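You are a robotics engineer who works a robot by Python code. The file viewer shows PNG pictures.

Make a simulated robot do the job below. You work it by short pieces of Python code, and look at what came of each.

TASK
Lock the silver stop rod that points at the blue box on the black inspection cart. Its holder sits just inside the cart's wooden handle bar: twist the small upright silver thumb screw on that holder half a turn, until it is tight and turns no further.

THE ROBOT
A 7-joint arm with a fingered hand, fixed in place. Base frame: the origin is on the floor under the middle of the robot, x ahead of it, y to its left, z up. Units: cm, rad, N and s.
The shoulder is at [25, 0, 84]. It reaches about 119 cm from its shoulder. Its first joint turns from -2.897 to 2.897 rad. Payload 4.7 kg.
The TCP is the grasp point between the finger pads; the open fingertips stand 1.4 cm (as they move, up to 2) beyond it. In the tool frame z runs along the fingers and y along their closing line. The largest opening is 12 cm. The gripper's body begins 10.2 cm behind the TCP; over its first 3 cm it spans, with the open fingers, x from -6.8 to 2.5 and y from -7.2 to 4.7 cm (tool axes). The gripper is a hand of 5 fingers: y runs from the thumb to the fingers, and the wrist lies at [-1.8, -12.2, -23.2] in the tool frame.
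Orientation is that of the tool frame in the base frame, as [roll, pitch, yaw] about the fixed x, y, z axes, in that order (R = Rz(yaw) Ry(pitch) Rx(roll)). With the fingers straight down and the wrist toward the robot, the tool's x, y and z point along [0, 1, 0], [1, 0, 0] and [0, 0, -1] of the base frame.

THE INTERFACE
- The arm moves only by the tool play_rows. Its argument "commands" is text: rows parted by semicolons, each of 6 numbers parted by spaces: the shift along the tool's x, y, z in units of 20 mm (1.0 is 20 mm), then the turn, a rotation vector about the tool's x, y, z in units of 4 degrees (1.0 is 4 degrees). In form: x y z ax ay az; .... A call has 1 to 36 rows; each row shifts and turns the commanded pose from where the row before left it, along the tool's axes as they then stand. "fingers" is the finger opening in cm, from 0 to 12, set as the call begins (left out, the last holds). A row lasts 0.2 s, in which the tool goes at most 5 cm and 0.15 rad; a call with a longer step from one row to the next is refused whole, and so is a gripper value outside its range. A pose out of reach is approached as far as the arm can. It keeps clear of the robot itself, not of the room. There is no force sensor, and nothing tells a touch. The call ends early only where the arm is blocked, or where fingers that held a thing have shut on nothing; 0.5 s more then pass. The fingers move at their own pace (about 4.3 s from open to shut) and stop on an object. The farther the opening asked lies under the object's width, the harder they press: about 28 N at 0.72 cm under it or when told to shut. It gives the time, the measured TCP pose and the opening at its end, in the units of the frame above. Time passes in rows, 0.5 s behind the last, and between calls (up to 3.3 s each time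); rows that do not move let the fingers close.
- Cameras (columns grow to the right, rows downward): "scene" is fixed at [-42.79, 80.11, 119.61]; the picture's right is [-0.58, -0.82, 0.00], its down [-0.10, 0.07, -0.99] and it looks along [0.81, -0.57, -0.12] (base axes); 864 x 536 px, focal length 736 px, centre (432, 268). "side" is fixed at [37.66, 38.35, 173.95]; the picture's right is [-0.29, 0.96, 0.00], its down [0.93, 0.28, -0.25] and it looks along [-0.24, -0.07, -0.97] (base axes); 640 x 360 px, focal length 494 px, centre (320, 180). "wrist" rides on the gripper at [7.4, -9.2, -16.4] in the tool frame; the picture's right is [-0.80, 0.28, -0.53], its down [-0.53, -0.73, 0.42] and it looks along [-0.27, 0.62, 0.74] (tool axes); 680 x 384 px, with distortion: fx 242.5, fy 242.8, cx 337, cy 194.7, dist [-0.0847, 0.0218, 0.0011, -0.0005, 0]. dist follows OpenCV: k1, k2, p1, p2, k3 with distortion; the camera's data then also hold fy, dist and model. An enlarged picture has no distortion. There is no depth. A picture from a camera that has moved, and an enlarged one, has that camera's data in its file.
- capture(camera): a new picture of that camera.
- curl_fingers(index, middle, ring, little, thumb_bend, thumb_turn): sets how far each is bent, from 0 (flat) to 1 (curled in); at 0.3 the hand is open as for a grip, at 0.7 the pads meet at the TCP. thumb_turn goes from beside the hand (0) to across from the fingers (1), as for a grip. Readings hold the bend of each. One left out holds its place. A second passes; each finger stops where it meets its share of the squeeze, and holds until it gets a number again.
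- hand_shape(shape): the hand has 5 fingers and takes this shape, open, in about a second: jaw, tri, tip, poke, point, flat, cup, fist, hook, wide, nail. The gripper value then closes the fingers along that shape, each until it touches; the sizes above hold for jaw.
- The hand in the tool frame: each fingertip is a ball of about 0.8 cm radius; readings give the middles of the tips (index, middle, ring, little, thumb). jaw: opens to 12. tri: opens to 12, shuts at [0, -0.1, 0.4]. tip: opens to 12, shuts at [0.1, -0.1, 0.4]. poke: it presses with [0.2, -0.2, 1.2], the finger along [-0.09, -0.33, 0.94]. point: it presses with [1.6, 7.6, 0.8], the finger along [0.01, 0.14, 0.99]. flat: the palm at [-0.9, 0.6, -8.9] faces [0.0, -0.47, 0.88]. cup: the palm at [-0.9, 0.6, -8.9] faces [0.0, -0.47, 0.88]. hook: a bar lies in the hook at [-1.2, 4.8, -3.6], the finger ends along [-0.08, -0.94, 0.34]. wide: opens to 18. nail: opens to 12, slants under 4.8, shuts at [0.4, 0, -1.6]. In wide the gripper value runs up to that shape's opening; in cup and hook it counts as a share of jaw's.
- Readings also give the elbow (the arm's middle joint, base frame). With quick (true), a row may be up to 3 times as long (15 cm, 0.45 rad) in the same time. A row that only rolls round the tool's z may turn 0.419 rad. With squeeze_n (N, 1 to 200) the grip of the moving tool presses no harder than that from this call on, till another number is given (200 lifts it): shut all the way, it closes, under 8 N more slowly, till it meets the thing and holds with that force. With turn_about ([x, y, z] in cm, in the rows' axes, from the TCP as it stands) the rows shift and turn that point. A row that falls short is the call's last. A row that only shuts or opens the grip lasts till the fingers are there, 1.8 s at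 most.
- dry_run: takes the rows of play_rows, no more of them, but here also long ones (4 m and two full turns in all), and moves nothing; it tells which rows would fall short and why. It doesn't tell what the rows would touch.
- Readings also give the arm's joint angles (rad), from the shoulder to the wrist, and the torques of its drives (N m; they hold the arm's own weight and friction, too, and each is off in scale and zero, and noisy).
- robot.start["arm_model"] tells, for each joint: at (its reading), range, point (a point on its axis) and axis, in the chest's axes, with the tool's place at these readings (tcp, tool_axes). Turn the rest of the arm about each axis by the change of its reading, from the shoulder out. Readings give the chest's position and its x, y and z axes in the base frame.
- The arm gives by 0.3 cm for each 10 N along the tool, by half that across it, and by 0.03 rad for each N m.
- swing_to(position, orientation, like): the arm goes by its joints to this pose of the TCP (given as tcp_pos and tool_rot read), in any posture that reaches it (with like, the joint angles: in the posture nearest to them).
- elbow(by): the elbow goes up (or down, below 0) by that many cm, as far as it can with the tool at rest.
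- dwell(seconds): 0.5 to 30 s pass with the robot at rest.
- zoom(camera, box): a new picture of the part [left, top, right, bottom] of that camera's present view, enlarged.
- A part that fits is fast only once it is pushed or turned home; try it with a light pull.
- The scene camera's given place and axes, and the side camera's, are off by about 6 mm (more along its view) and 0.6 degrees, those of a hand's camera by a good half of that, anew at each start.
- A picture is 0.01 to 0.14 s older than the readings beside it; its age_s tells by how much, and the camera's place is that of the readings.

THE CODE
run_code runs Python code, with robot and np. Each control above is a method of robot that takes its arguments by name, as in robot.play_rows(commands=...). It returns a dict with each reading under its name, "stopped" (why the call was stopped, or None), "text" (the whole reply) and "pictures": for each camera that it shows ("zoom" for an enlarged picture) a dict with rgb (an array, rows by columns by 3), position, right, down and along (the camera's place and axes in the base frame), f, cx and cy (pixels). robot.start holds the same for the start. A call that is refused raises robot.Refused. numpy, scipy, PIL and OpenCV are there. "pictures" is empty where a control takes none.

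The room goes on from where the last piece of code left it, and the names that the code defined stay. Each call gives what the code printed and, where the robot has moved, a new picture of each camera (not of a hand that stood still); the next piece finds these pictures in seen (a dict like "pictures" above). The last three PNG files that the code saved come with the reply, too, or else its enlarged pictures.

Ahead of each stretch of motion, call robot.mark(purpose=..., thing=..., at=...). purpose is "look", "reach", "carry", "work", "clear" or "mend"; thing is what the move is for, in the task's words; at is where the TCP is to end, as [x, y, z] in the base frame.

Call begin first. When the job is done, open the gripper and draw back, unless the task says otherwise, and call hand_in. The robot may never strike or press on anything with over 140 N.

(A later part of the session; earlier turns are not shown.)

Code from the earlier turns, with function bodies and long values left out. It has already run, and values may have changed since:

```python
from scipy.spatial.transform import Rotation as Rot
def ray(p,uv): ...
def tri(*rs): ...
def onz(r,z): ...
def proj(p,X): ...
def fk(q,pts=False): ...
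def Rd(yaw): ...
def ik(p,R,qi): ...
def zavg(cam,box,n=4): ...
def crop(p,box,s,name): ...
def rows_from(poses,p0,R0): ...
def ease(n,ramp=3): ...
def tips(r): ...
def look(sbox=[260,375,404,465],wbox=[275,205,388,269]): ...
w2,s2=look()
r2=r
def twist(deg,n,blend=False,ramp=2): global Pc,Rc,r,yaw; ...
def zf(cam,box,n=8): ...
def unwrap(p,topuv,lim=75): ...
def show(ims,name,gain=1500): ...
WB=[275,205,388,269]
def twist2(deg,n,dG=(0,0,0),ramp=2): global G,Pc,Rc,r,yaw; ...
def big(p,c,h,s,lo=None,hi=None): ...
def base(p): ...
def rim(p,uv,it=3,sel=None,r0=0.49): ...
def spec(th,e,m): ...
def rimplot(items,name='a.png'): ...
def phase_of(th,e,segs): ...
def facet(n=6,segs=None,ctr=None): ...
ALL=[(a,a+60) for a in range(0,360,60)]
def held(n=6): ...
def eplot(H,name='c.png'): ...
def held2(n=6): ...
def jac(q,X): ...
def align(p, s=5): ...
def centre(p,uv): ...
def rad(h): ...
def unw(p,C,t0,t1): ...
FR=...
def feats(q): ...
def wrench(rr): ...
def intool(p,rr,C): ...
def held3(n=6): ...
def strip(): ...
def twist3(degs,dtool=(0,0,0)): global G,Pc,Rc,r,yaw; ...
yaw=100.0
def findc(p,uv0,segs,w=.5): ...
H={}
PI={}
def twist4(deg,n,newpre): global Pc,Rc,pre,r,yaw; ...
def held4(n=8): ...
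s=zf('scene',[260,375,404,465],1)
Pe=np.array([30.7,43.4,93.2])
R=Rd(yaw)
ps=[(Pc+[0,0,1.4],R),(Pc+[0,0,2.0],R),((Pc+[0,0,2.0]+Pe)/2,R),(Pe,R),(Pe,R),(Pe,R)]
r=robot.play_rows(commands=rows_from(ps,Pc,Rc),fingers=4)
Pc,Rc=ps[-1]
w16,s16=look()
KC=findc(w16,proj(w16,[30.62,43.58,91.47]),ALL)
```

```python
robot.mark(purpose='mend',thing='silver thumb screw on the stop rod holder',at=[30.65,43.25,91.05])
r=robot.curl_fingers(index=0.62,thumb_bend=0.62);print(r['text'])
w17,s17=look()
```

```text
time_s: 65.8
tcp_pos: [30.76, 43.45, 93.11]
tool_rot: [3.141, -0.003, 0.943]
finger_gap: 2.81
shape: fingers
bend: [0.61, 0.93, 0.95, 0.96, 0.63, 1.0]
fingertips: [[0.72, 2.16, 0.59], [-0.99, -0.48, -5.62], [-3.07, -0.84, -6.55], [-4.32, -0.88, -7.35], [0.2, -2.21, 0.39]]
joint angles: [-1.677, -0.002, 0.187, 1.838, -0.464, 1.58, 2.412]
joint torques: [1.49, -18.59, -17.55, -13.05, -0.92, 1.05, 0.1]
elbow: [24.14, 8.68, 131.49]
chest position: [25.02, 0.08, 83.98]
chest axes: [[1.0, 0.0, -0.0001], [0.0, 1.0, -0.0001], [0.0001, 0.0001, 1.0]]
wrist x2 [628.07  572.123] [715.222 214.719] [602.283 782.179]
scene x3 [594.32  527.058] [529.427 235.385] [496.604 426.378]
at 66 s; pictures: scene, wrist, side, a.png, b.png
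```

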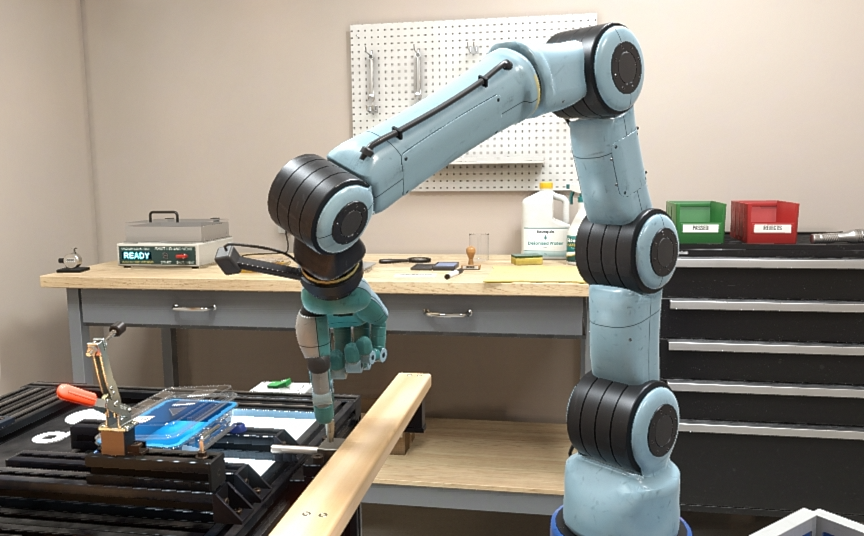

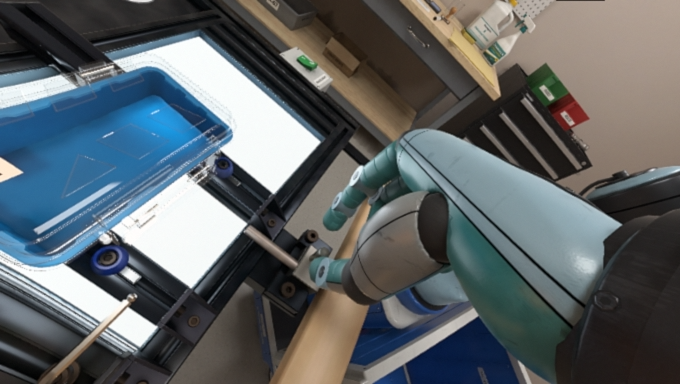

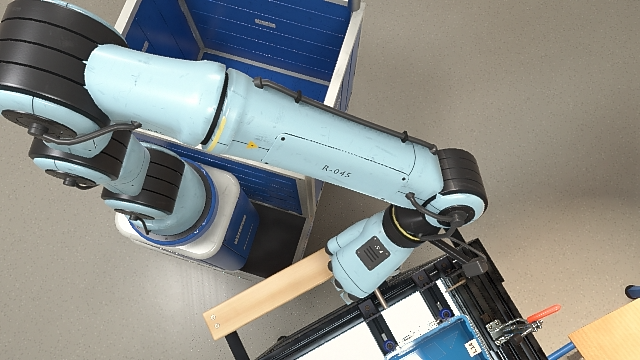

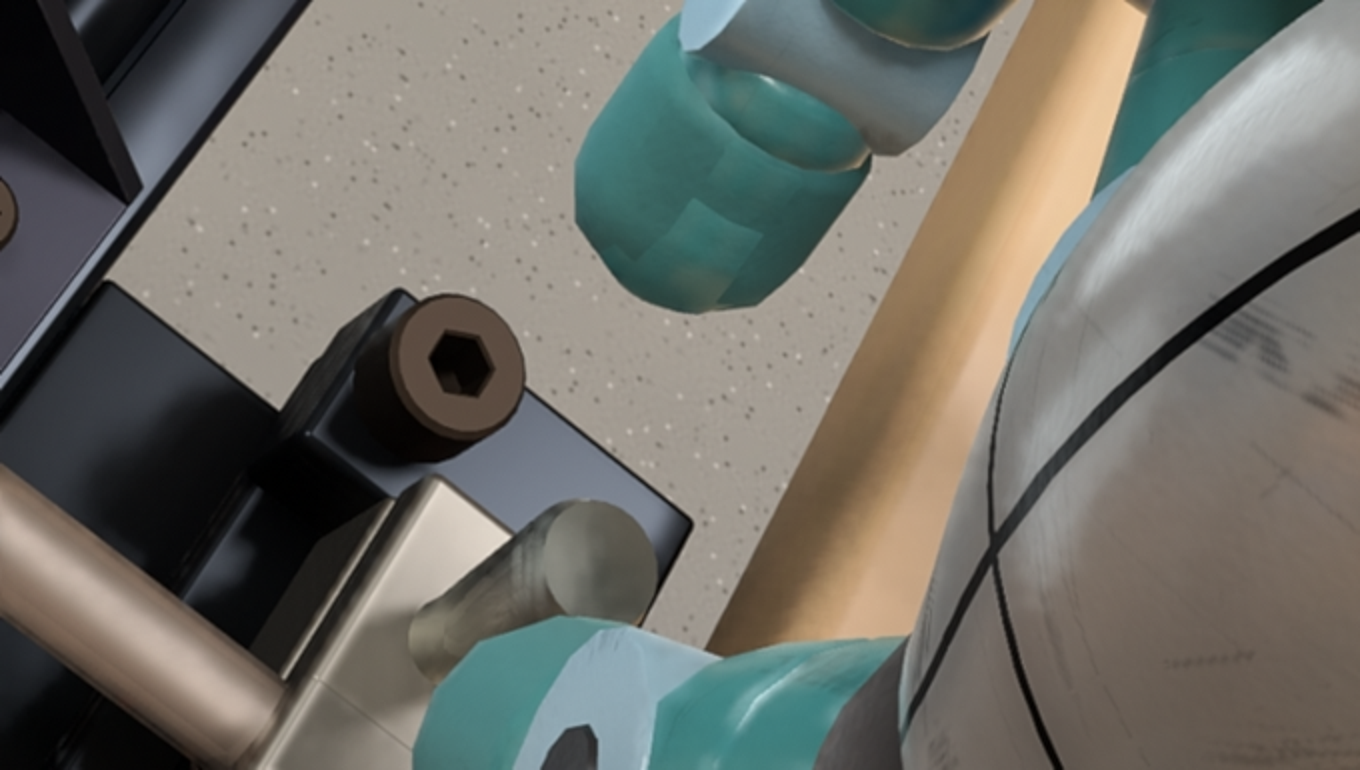

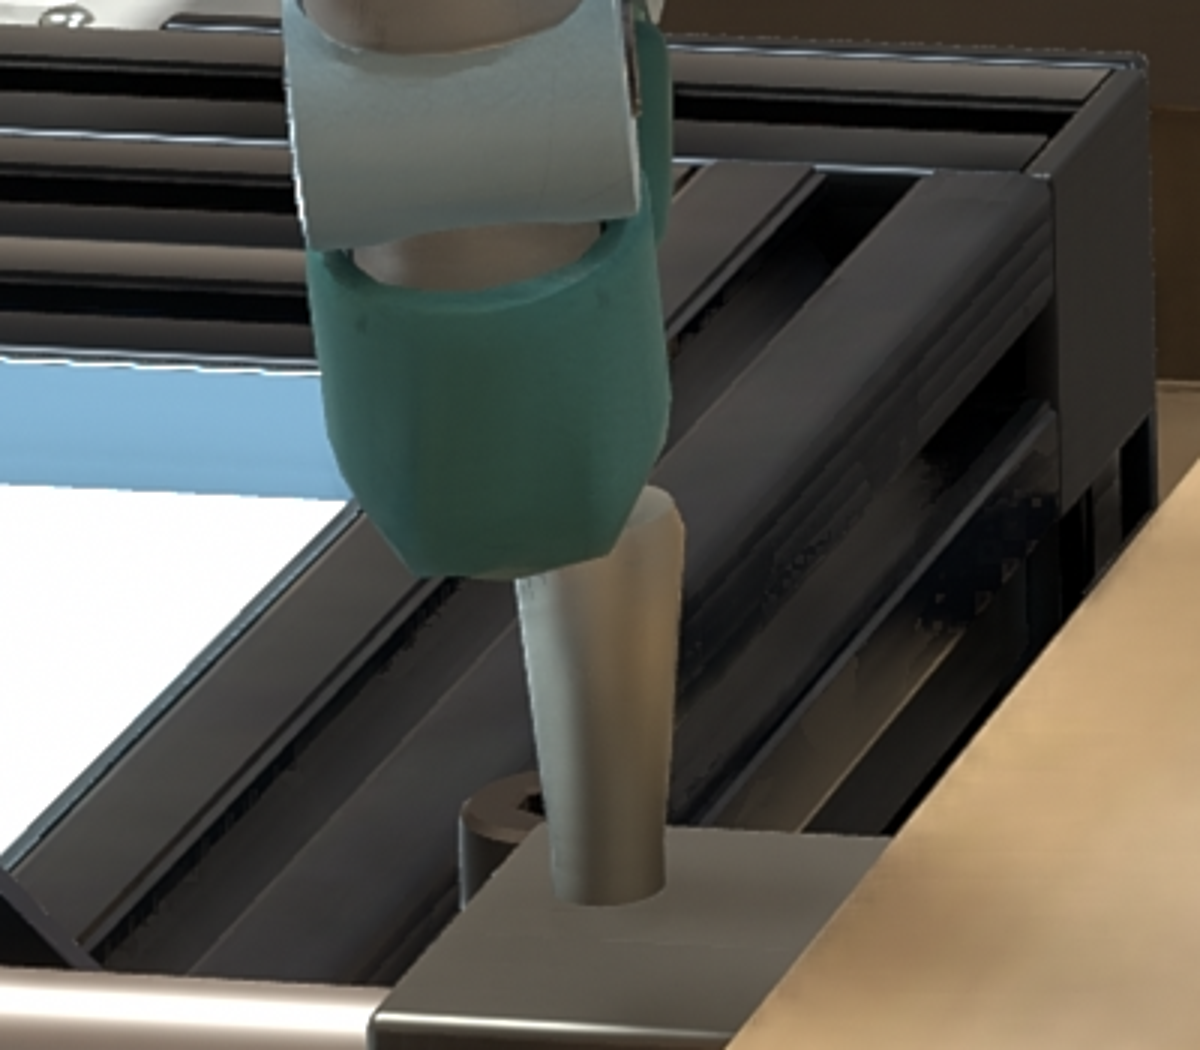

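```python
Rt=Rot.from_euler('xyz',r2['tool_rot']).as_matrix()
pt=dict(position=np.array([7.4,-9.2,-16.4]),right=Rt.T@w2['right'],down=Rt.T@w2['down'],along=Rt.T@w2['along'],f=w2['f'],cx=w2['cx'],cy=w2['cy'])
cal=np.array([0.04,-0.03,-0.3])-onz(ray(pt,(368.2,231.15)),-0.3)
def ktool(px2,rr): return onz(ray(pt,np.array(px2)/2),rr['tcp_pos'][2]-91.41)+cal
k=ktool((600.6,563.5),r);print(cal,k)
G=Pc+Rc@k;G[2]=Pc[2]-(r['tcp_pos'][2]-91.0);piv=np.array([0.38,-0.04,0]);pre=np.zeros(3);print(G)
Pe=G-Rd(95)@piv
ps=[];sr=np.r_[ease(9,2),np.ones(2)];sz=np.r_[np.zeros(3),ease(8,2)]
for a,b in zip(sr,sz):
    p=Pc+(Pe-Pc)*a;p[2]=Pc[2]+(Pe[2]-Pc[2])*b;ps.append((p,Rd(yaw+(95-yaw)*a)))
r=robot.play_rows(commands=rows_from(ps,Pc,Rc));Pc,Rc=ps[-1];yaw=95.0;print(r['text'],Pc)
FR.append((r['joint angles'],r['joint torques']));print(wrench(r))
w18,s18=look()
KC=findc(w18,(352,220),ALL);print(2*proj(w18,KC),ktool(2*proj(w18,KC),r));_=facet(6,segs=ALL)
```

```text
[-0.109 -0.07   0.   ] [-0.084 -0.174  1.7  ]
[30.51  43.435 91.09 ]
time_s: 68.7
tcp_pos: [30.63, 43.16, 91.17]
tool_rot: [3.141, 0.004, 1.66]
finger_gap: 2.83
shape: fingers
bend: [0.61, 0.93, 0.95, 0.96, 0.6, 1.0]
fingertips: [[0.72, 2.16, 0.59], [-0.99, -0.48, -5.62], [-3.07, -0.84, -6.55], [-4.32, -0.88, -7.35], [0.08, -2.24, 0.36]]
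joint angles: [-1.728, -0.18, 0.23, 2.037, -0.698, 1.204, 1.946]
joint torques: [1.16, -11.16, -15.14, -12.48, -0.95, 0.58, 0.1]
elbow: [24.53, 1.06, 131.96]
joints allow a turn about the tool's z of: [1.571, -1.047]
chest position: [25.01, 0.08, 83.98]
chest axes: [[1.0, 0.0, 0.0], [0.0, 1.0, -0.0001], [0.0, 0.0001, 1.0]] [30.583 43.06  91.09 ]
(array([-0.16 ,  0.554,  2.515]), np.float64(0.03), 1.7)
wrist x2 [703.776 449.215] [691.187 206.139] [591.16  789.336]
scene x3 [594.32  527.058] [368.779 570.28 ] [823.153 694.111]
[690.523 444.67 ] [ 0.376 -0.059 -0.24 ]
yaw 95.0 knob turned mod 15: [5.378 5.024 5.297 5.126 5.549 5.283] -> 5.3 amp 1.49
at 69 s; pictures: scene, wrist, side, a.png, b.png
```

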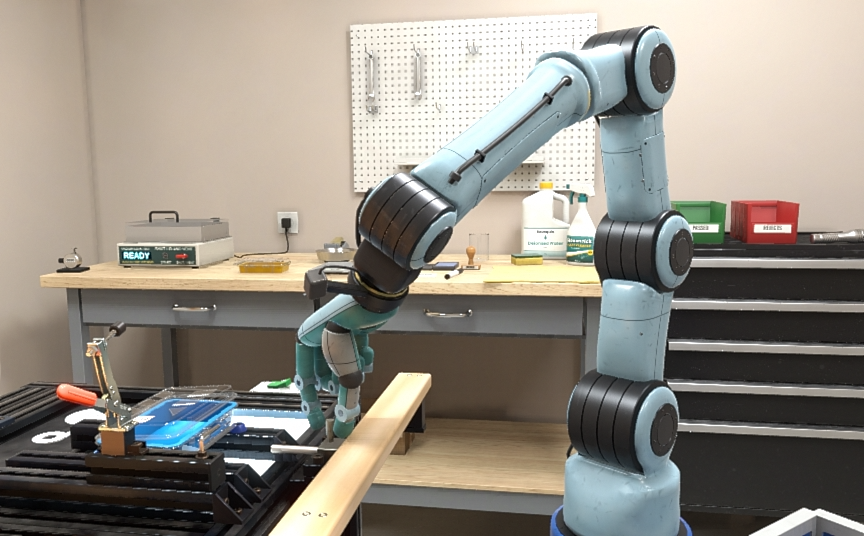

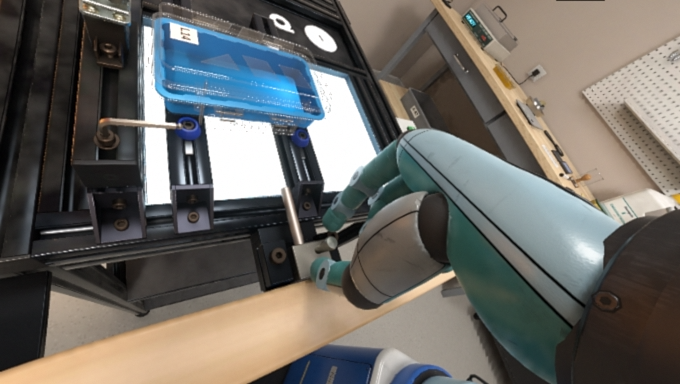

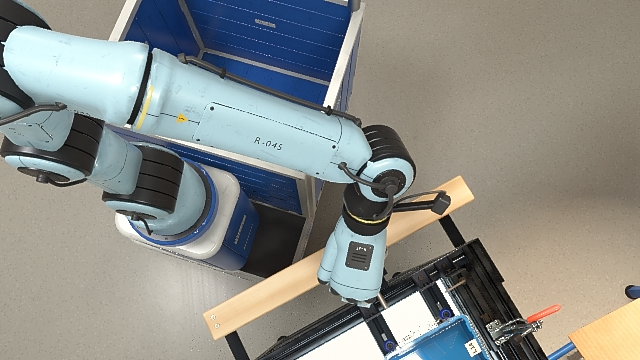

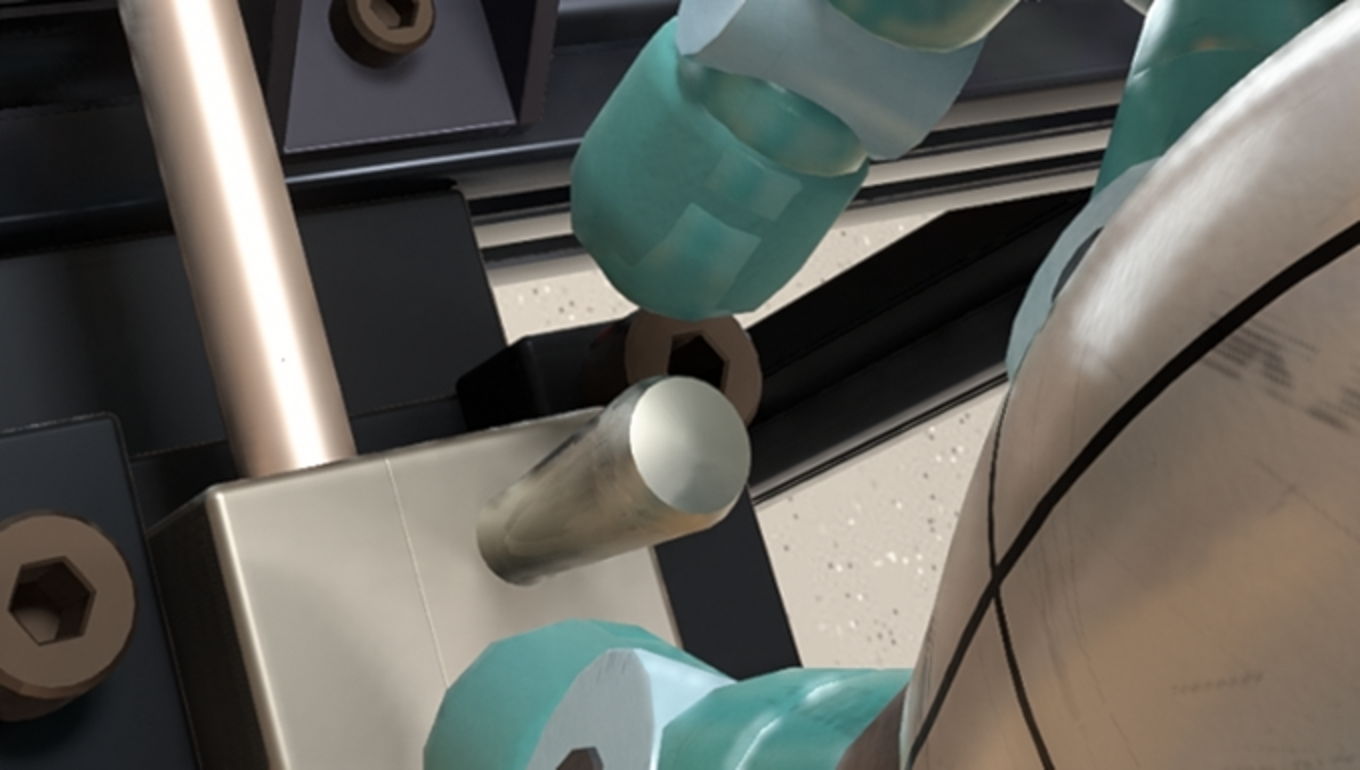

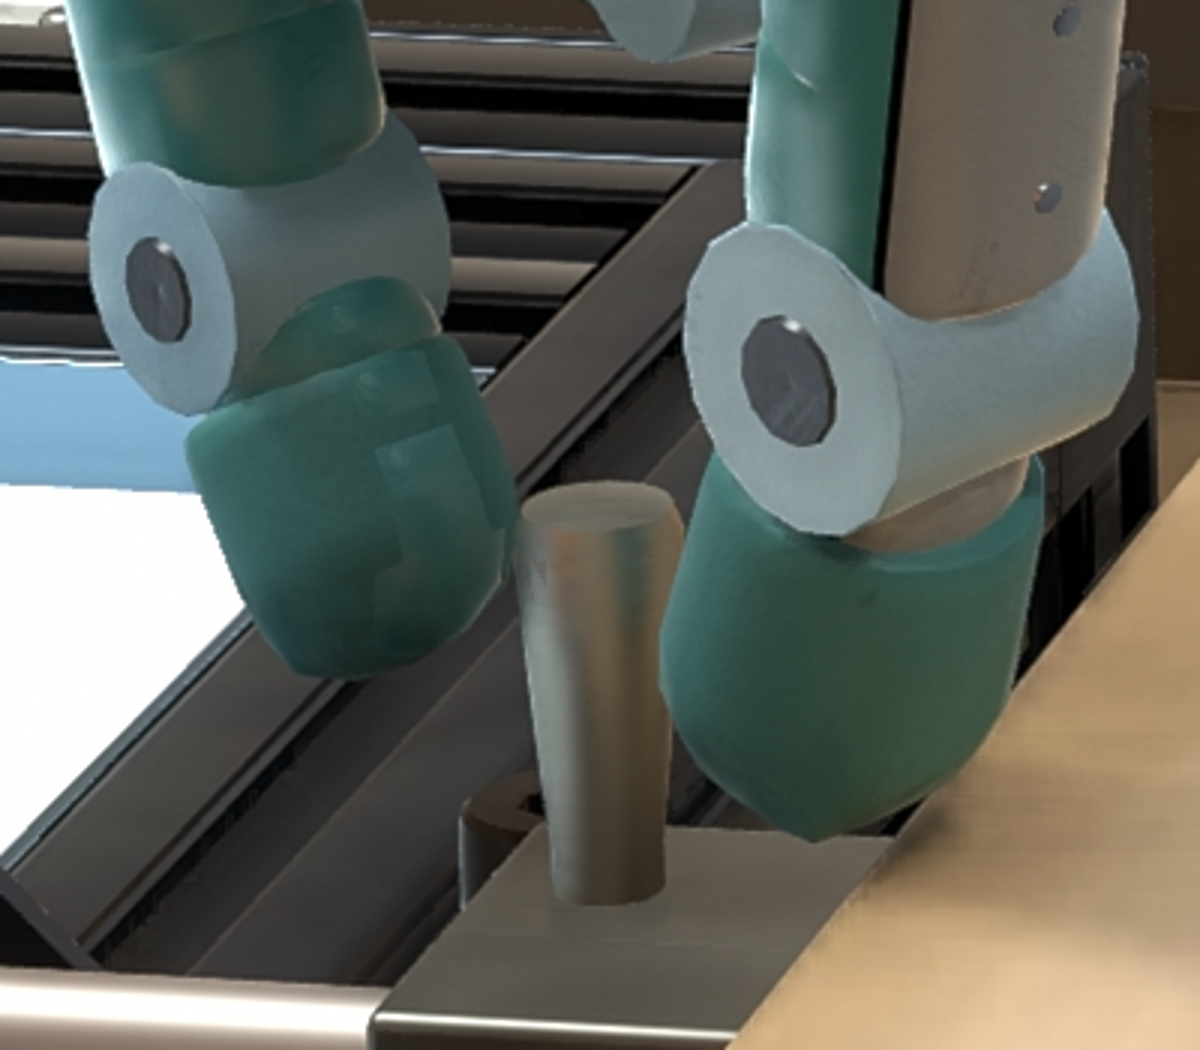

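```python
def held5(n=8,uv=(348,222)):
    p=zf('wrist',WB,3);segs=[(yaw-15,yaw+40),(yaw+190,yaw+235),(yaw+235,yaw+275)]
    C=findc(p,uv,segs);print('centre px',2*proj(p,C),ktool(2*proj(p,C),r),'wrench',wrench(r))
    return facet(n,segs=segs,ctr=C),p
robot.mark(purpose='work',thing='silver thumb screw on the stop rod holder',at=Pc.tolist())
r=robot.curl_fingers(index=0.85,thumb_bend=0.85);print(r['text'])
H={};PI={}
H[95],PI[95]=held5()
s=zf('scene',[260,375,404,465],1);crop(s,(220,100,620,450),2,'b.png')
strip()
```

```text
time_s: 69.6
tcp_pos: [30.65, 43.03, 91.19]
tool_rot: [3.139, 0.004, 1.66]
finger_gap: 0.73
shape: fingers
bend: [0.71, 0.93, 0.95, 0.96, 0.66, 1.0]
fingertips: [[0.8, 1.01, 0.15], [-0.99, -0.48, -5.62], [-3.07, -0.84, -6.55], [-4.32, -0.88, -7.35], [0.25, -1.2, 0.12]]
joint angles: [-1.73, -0.18, 0.232, 2.037, -0.7, 1.204, 1.951]
joint torques: [0.53, -12.4, -16.14, -13.28, -1.09, 0.72, 0.13]
elbow: [25.04, 1.38, 131.98]
chest position: [25.02, 0.08, 83.98]
chest axes: [[1.0, 0.0, -0.0001], [0.0, 1.0, -0.0001], [0.0001, 0.0001, 1.0]]
centre px [701.506 441.784] [ 0.298  0.014 -0.22 ] wrench (array([-0.543, -0.165, -0.173]), np.float64(0.056), 3.1)
yaw 95.0 knob turned mod 15: [5.353 4.861 6.059 5.075 5.126 4.942 4.876 5.63 ] -> 5.2 amp 1.25
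at 70 s; pictures: scene, wrist, side, b.png, a.png, c.png
```

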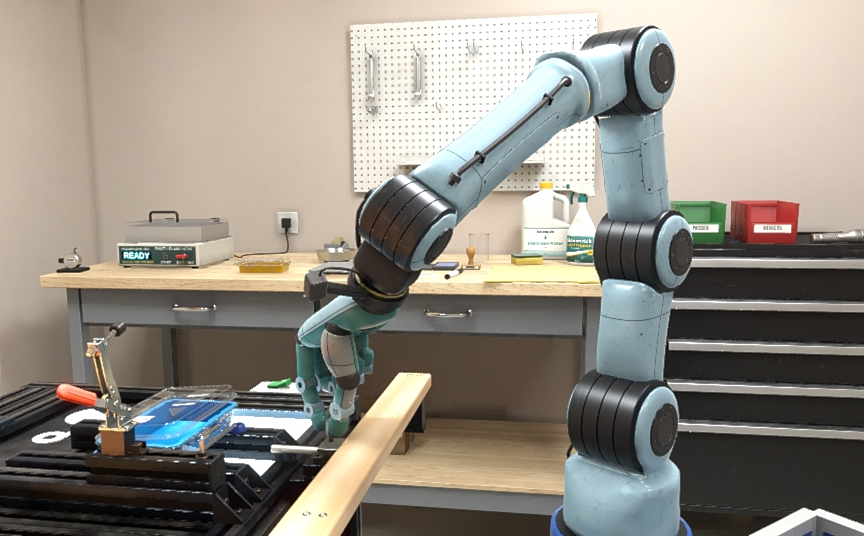

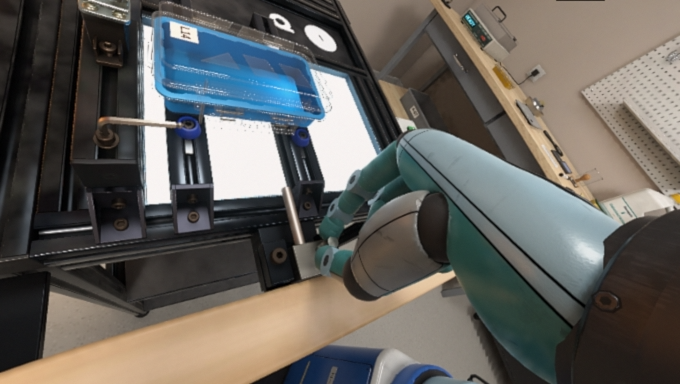

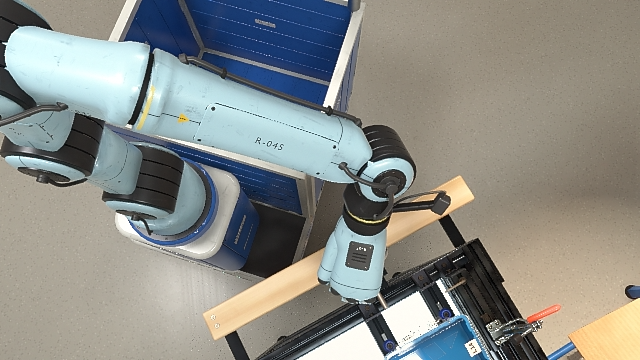

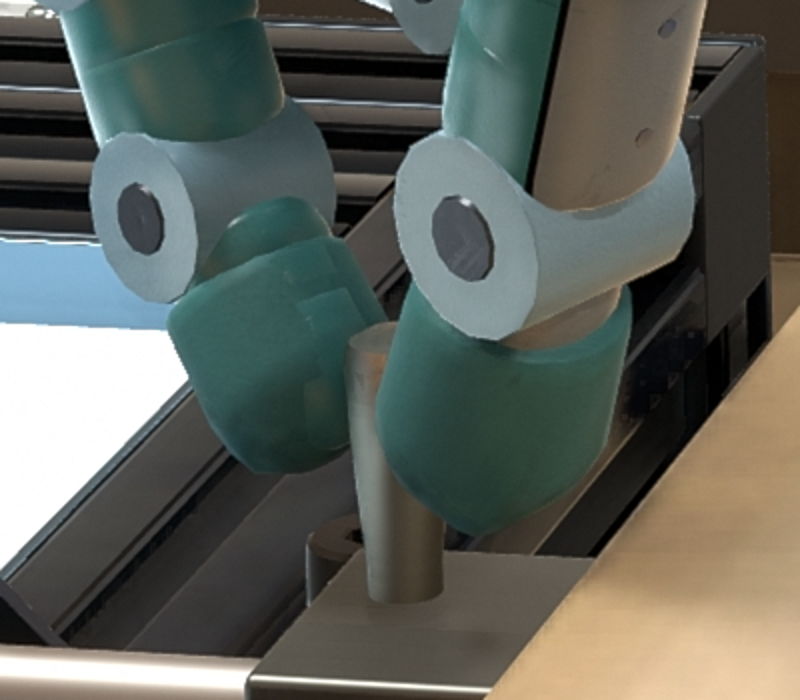

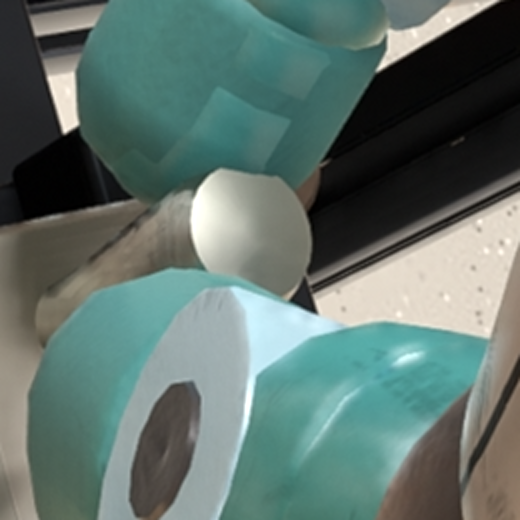

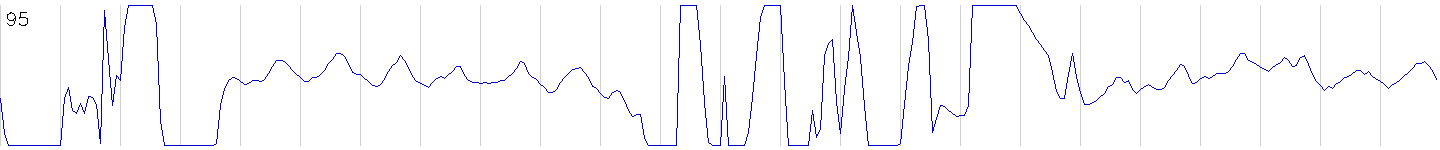

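```python
robot.mark(purpose='mend',thing='silver thumb screw on the stop rod holder',at=Pc.tolist())
r=robot.curl_fingers(index=0.65,thumb_bend=0.64,thumb_turn=1.0);print(r['text'])
w19,s19=look()
KC=findc(w19,(352,220),ALL);print(2*proj(w19,KC),ktool(2*proj(w19,KC),r),wrench(r))
```

```text
time_s: 71.1
tcp_pos: [30.66, 43.01, 91.2]
tool_rot: [3.139, 0.004, 1.66]
finger_gap: 1.98
shape: fingers
bend: [0.66, 0.93, 0.95, 0.96, 0.63, 1.0]
fingertips: [[0.66, 1.6, 0.32], [-0.99, -0.48, -5.62], [-3.07, -0.84, -6.55], [-4.32, -0.88, -7.35], [0.01, -1.74, 0.38]]
joint angles: [-1.73, -0.18, 0.232, 2.039, -0.7, 1.204, 1.95]
joint torques: [1.01, -12.65, -15.94, -13.6, -0.83, 0.6, 0.08]
elbow: [25.04, 1.38, 131.98]
chest position: [25.02, 0.08, 83.98]
chest axes: [[1.0, 0.0, -0.0001], [0.0, 1.0, -0.0001], [0.0001, 0.0001, 1.0]]
wrist x2 [712.053 445.753] [722.183 262.983] [651.413 729.324]
scene x3 [594.32  527.058] [439.973 539.617] [807.958 663.264]
[699.253 440.188] [ 0.313  0.022 -0.21 ] (array([-0.648, -1.034,  0.003]), np.float64(0.034), 1.2)
at 71 s; pictures: scene, wrist, side, a.png, b.png
```

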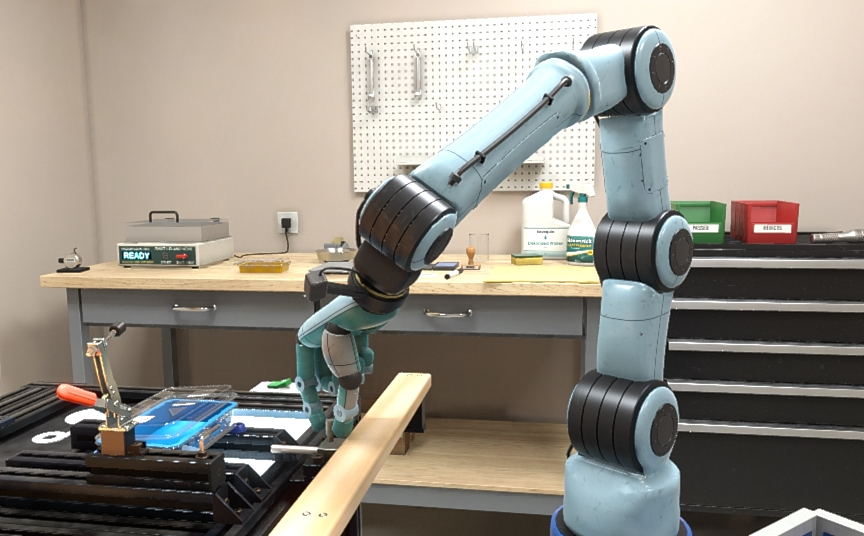

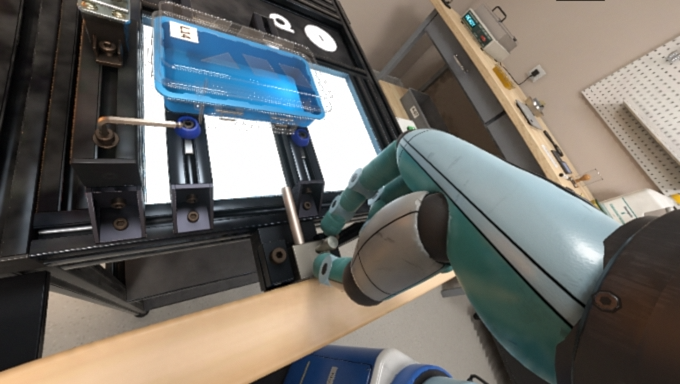

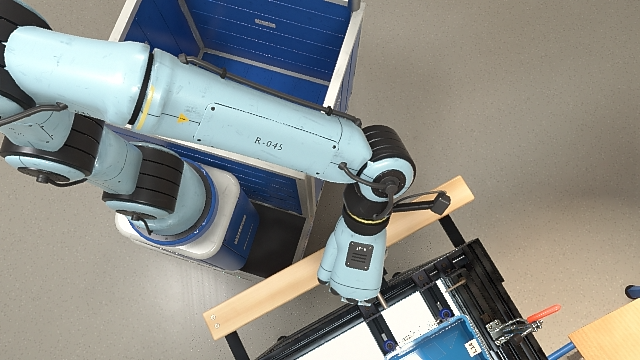

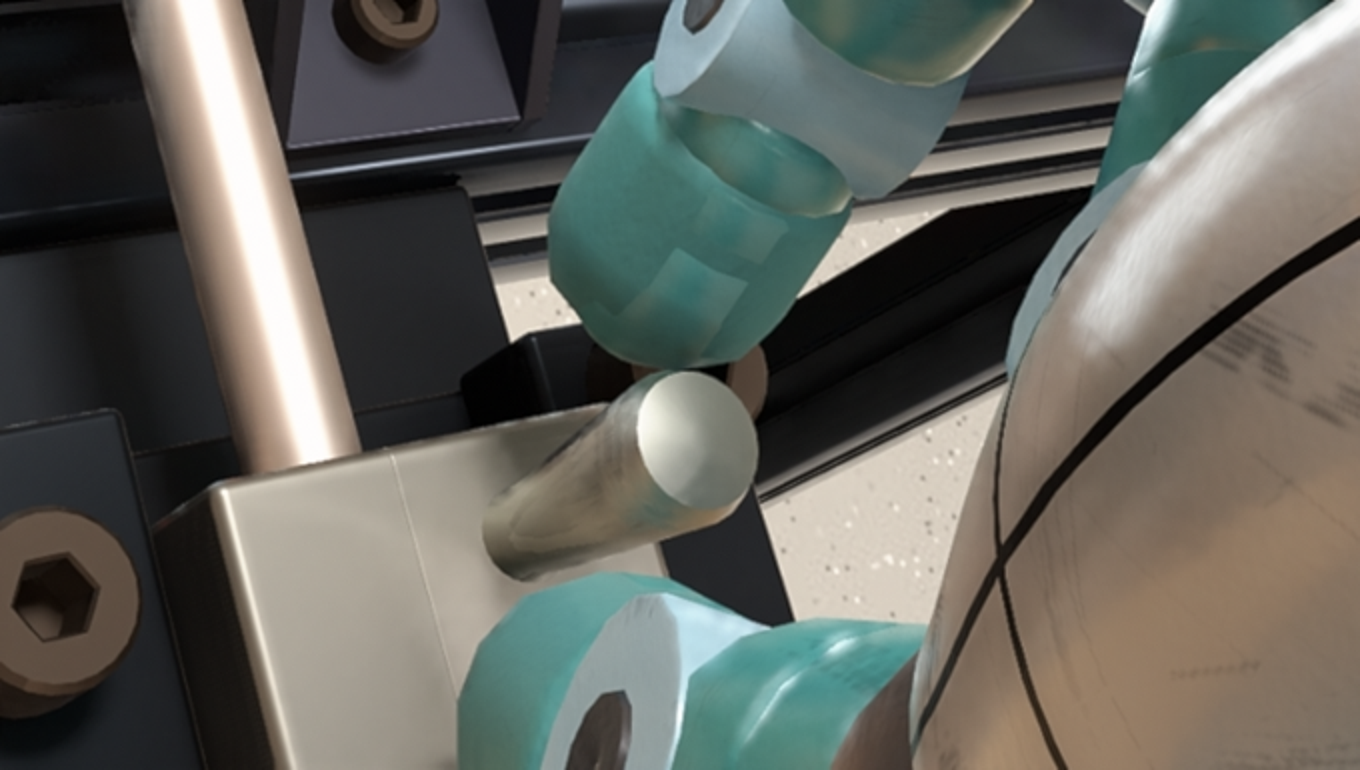

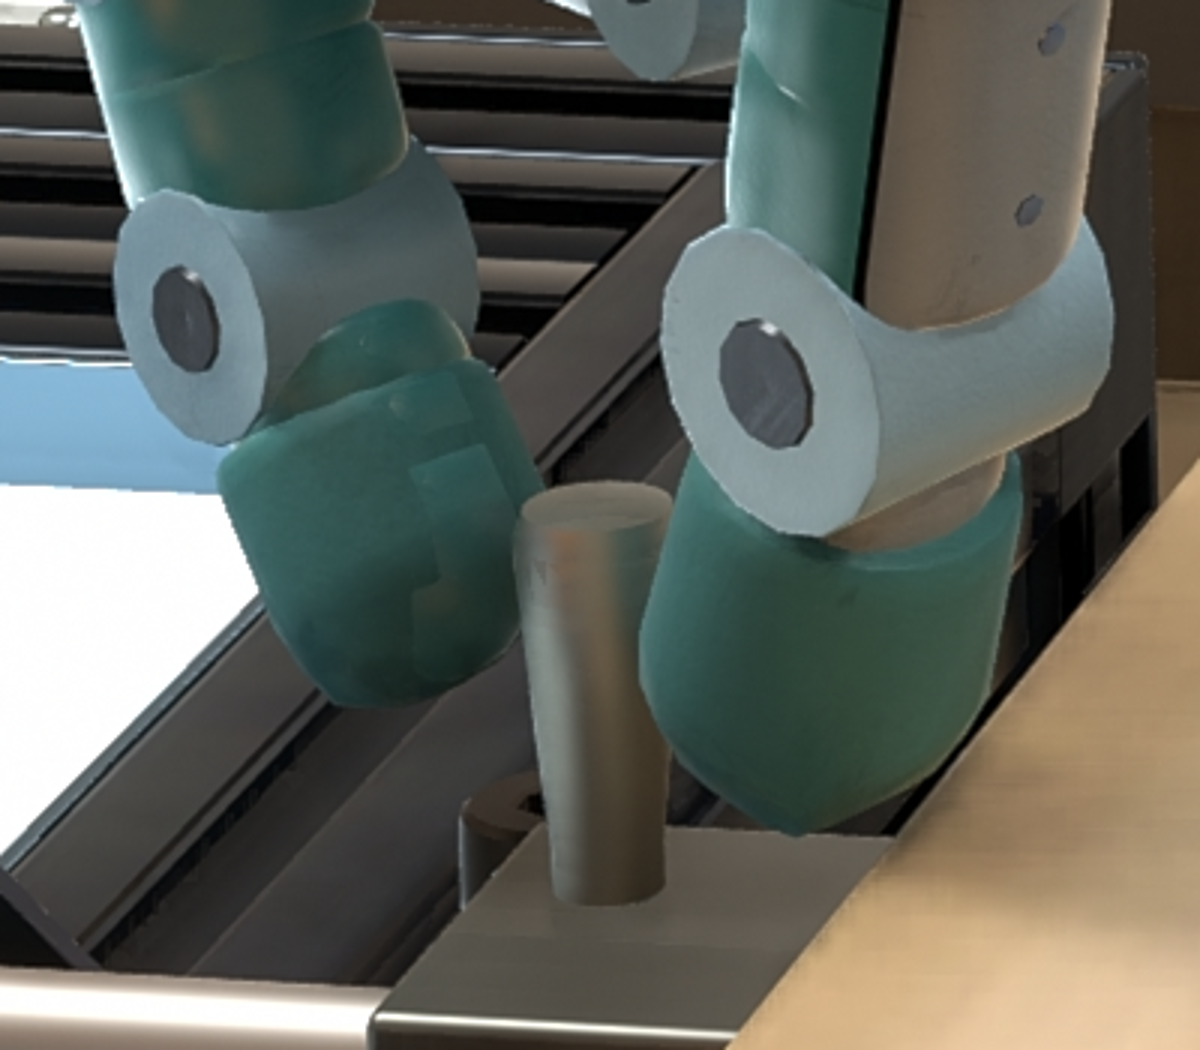

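```python
G=Pc+Rc@np.array([0.313,0.02,0.25]);piv=np.array([0.50,-0.04,0]);yaw=82.0
robot.mark(purpose='work',thing='silver thumb screw on the stop rod holder',at=(G-Rd(yaw)@piv).tolist())
ps=[((Pc+G-Rd(yaw)@piv)/2+[0,0,0.1],Rd(88.5)),(G-Rd(yaw)@piv,Rd(yaw))]
r=robot.play_rows(commands=rows_from(ps,Pc,Rc));Pc,Rc=ps[-1];print(r['tcp_pos'],wrench(r))
p=zf('wrist',WB,2);KC=findc(p,(348,212),ALL);print(2*proj(p,KC),ktool(2*proj(p,KC),r))
r=robot.curl_fingers(index=0.85,thumb_bend=0.85);print(r['fingertips'],r['finger_gap'])
H={};PI={}
H[82],PI[82]=held5(6,(348,212))
twist4(16,5,(0.08,0,0))
H[66],PI[66]=held5(6,(348,212))
s=zf('scene',[260,375,404,465],1);crop(s,(220,100,620,450),2,'b.png')
strip()
```

```text
[30.77, 43.16, 90.95] (array([-1.563, -2.158, -0.07 ]), np.float64(0.127), 0.7)
[694.122 440.176] [ 0.456 -0.142 -0.46 ]
[[1.0, 0.82, 0.15], [-0.99, -0.48, -5.62], [-3.07, -0.84, -6.55], [-4.32, -0.88, -7.35], [-0.13, -1.19, 0.28]] 0.72
centre px [671.572 434.578] [ 0.674 -0.261 -0.58 ] wrench (array([ 3.246, -5.499, -1.257]), np.float64(-0.017), 1.6)
yaw 82.0 knob turned mod 15: [5.306 4.974 6.277 5.187 4.907 5.703] -> 5.4 amp 1.54
time_s: 74.9
tcp_pos: [30.64, 42.83, 90.72]
tool_rot: [3.14, 0.006, 1.156]
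finger_gap: 0.75
shape: fingers
bend: [0.71, 0.93, 0.95, 0.96, 0.68, 1.0]
fingertips: [[1.0, 0.82, 0.15], [-0.99, -0.48, -5.62], [-3.07, -0.84, -6.55], [-4.32, -0.88, -7.35], [-0.03, -1.16, 0.3]]
joint angles: [-1.707, -0.058, 0.234, 1.911, -0.541, 1.456, 2.295]
joint torques: [-0.19, -16.66, -19.21, -16.26, -0.81, -0.31, 0.2]
elbow: [23.8, 7.1, 131.7]
joints allow a turn about the tool's z of: [1.047, -1.571]
chest position: [25.02, 0.07, 83.98]
chest axes: [[1.0, 0.0, -0.0002], [0.0, 1.0, 0.0], [0.0002, 0.0, 1.0]] None 
cmd [30.441 42.973 90.84 ] 1.1519173063162575
centre px [687.444 436.338] [ 0.609 -0.274 -0.69 ] wrench (array([ 2.98 , -4.954, -2.035]), np.float64(0.035), 1.2)
yaw 66.0 knob turned mod 15: [4.215 4.257 5.464 4.605 5.353 5.883] -> 4.9 amp 1.48
at 75 s; pictures: scene, wrist, side, b.png, a.png, c.png
```

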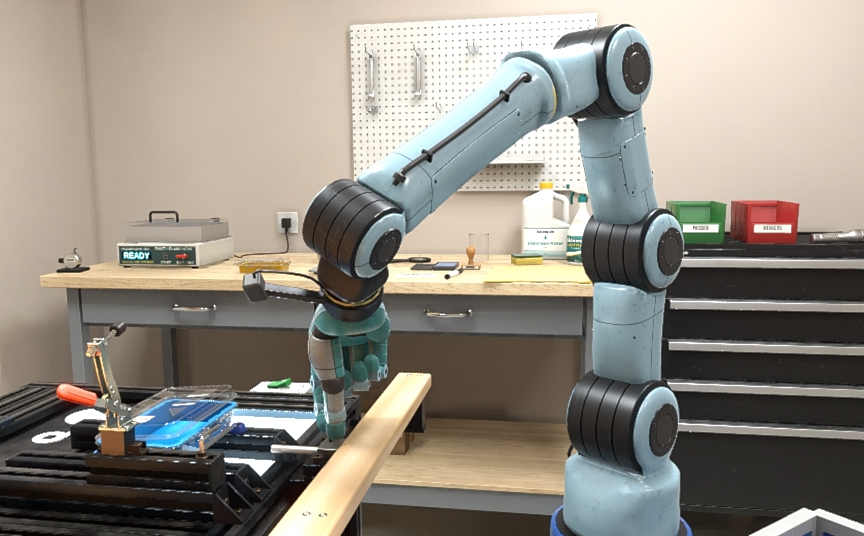

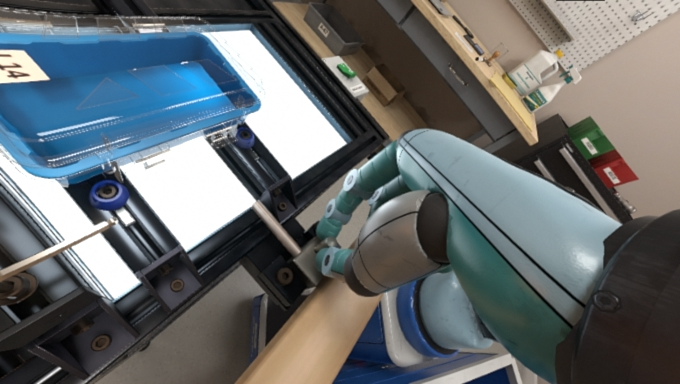

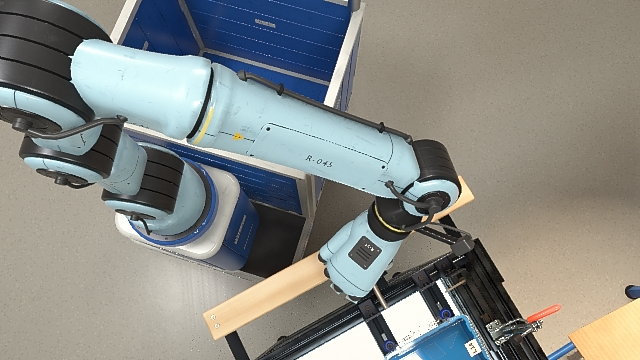

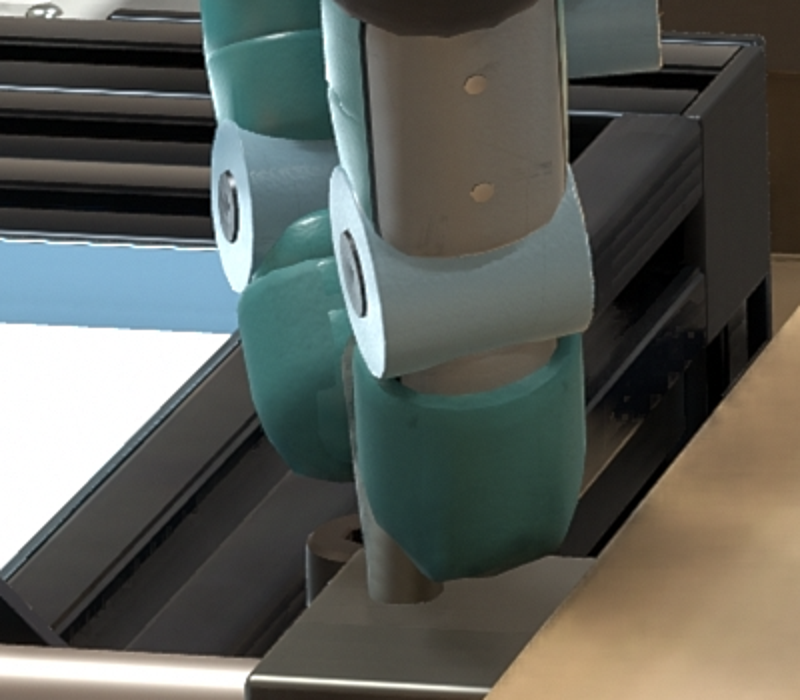

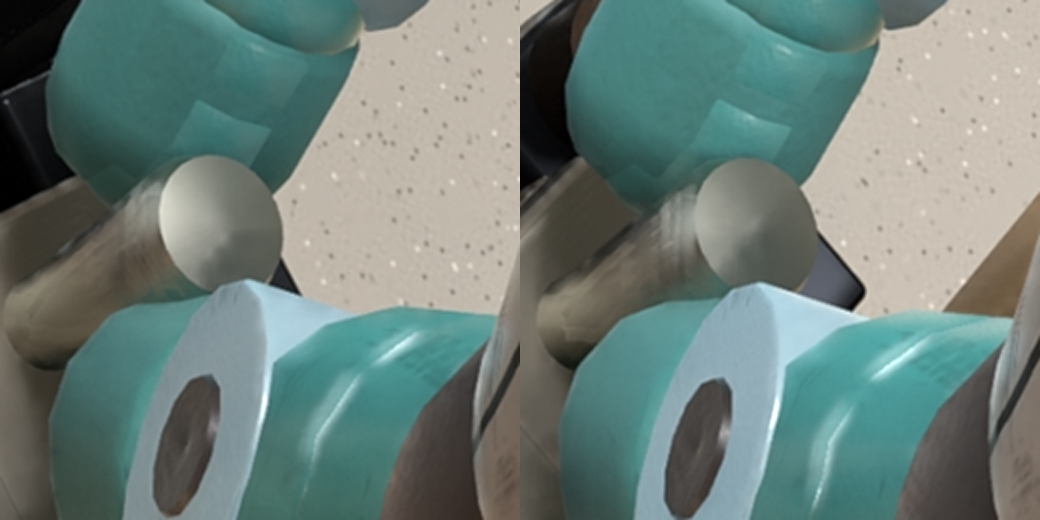

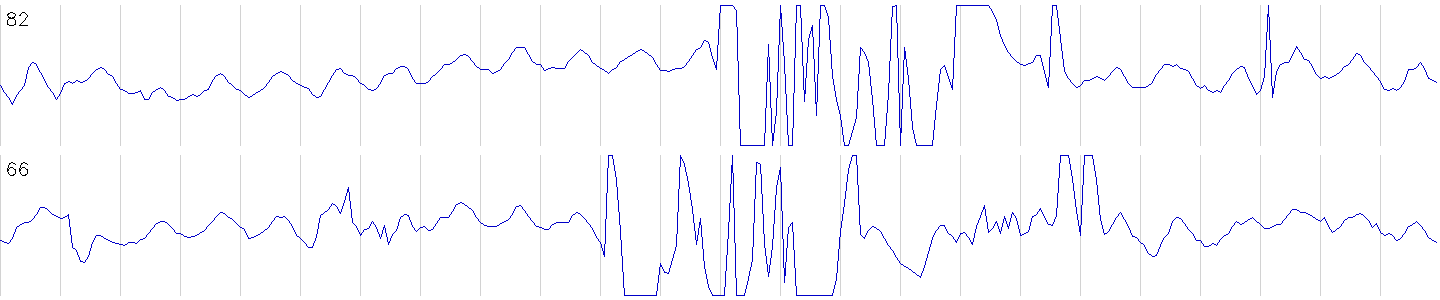

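```python
twist4(12,2,(0.2,0.15,-0.05))
H[54],PI[54]=held5(6,(348,212))
strip()
```

```text
time_s: 75.8
tcp_pos: [30.61, 43.02, 90.8]
tool_rot: [3.138, 0.002, 0.946]
finger_gap: 0.78
shape: fingers
bend: [0.71, 0.93, 0.95, 0.96, 0.67, 1.0]
fingertips: [[0.92, 0.67, 0.22], [-0.99, -0.48, -5.62], [-3.07, -0.84, -6.55], [-4.32, -0.88, -7.35], [0.02, -1.47, 0.37]]
joint angles: [-1.682, -0.012, 0.23, 1.859, -0.464, 1.539, 2.435]
joint torques: [1.9, -18.52, -18.88, -14.7, -1.33, 0.68, 0.33]
elbow: [24.14, 9.07, 131.27]
joints allow a turn about the tool's z of: [0.698, -1.745]
chest position: [25.01, 0.08, 83.98]
chest axes: [[1.0, 0.0002, -0.0001], [-0.0002, 1.0, -0.0001], [0.0001, 0.0001, 1.0]] None 
cmd [30.553 43.019 90.89 ] 0.9424777960769379
centre px [702.103 451.771] [ 0.439 -0.272 -0.61 ] wrench (array([ 2.563, -0.723, -1.8  ]), np.float64(0.147), 0.9)
yaw 54.0 knob turned mod 15: [4.937 4.142 5.83  4.325 6.842 5.927] -> 5.8 amp 1.13
at 76 s; pictures: scene, wrist, side, a.png, c.png
```

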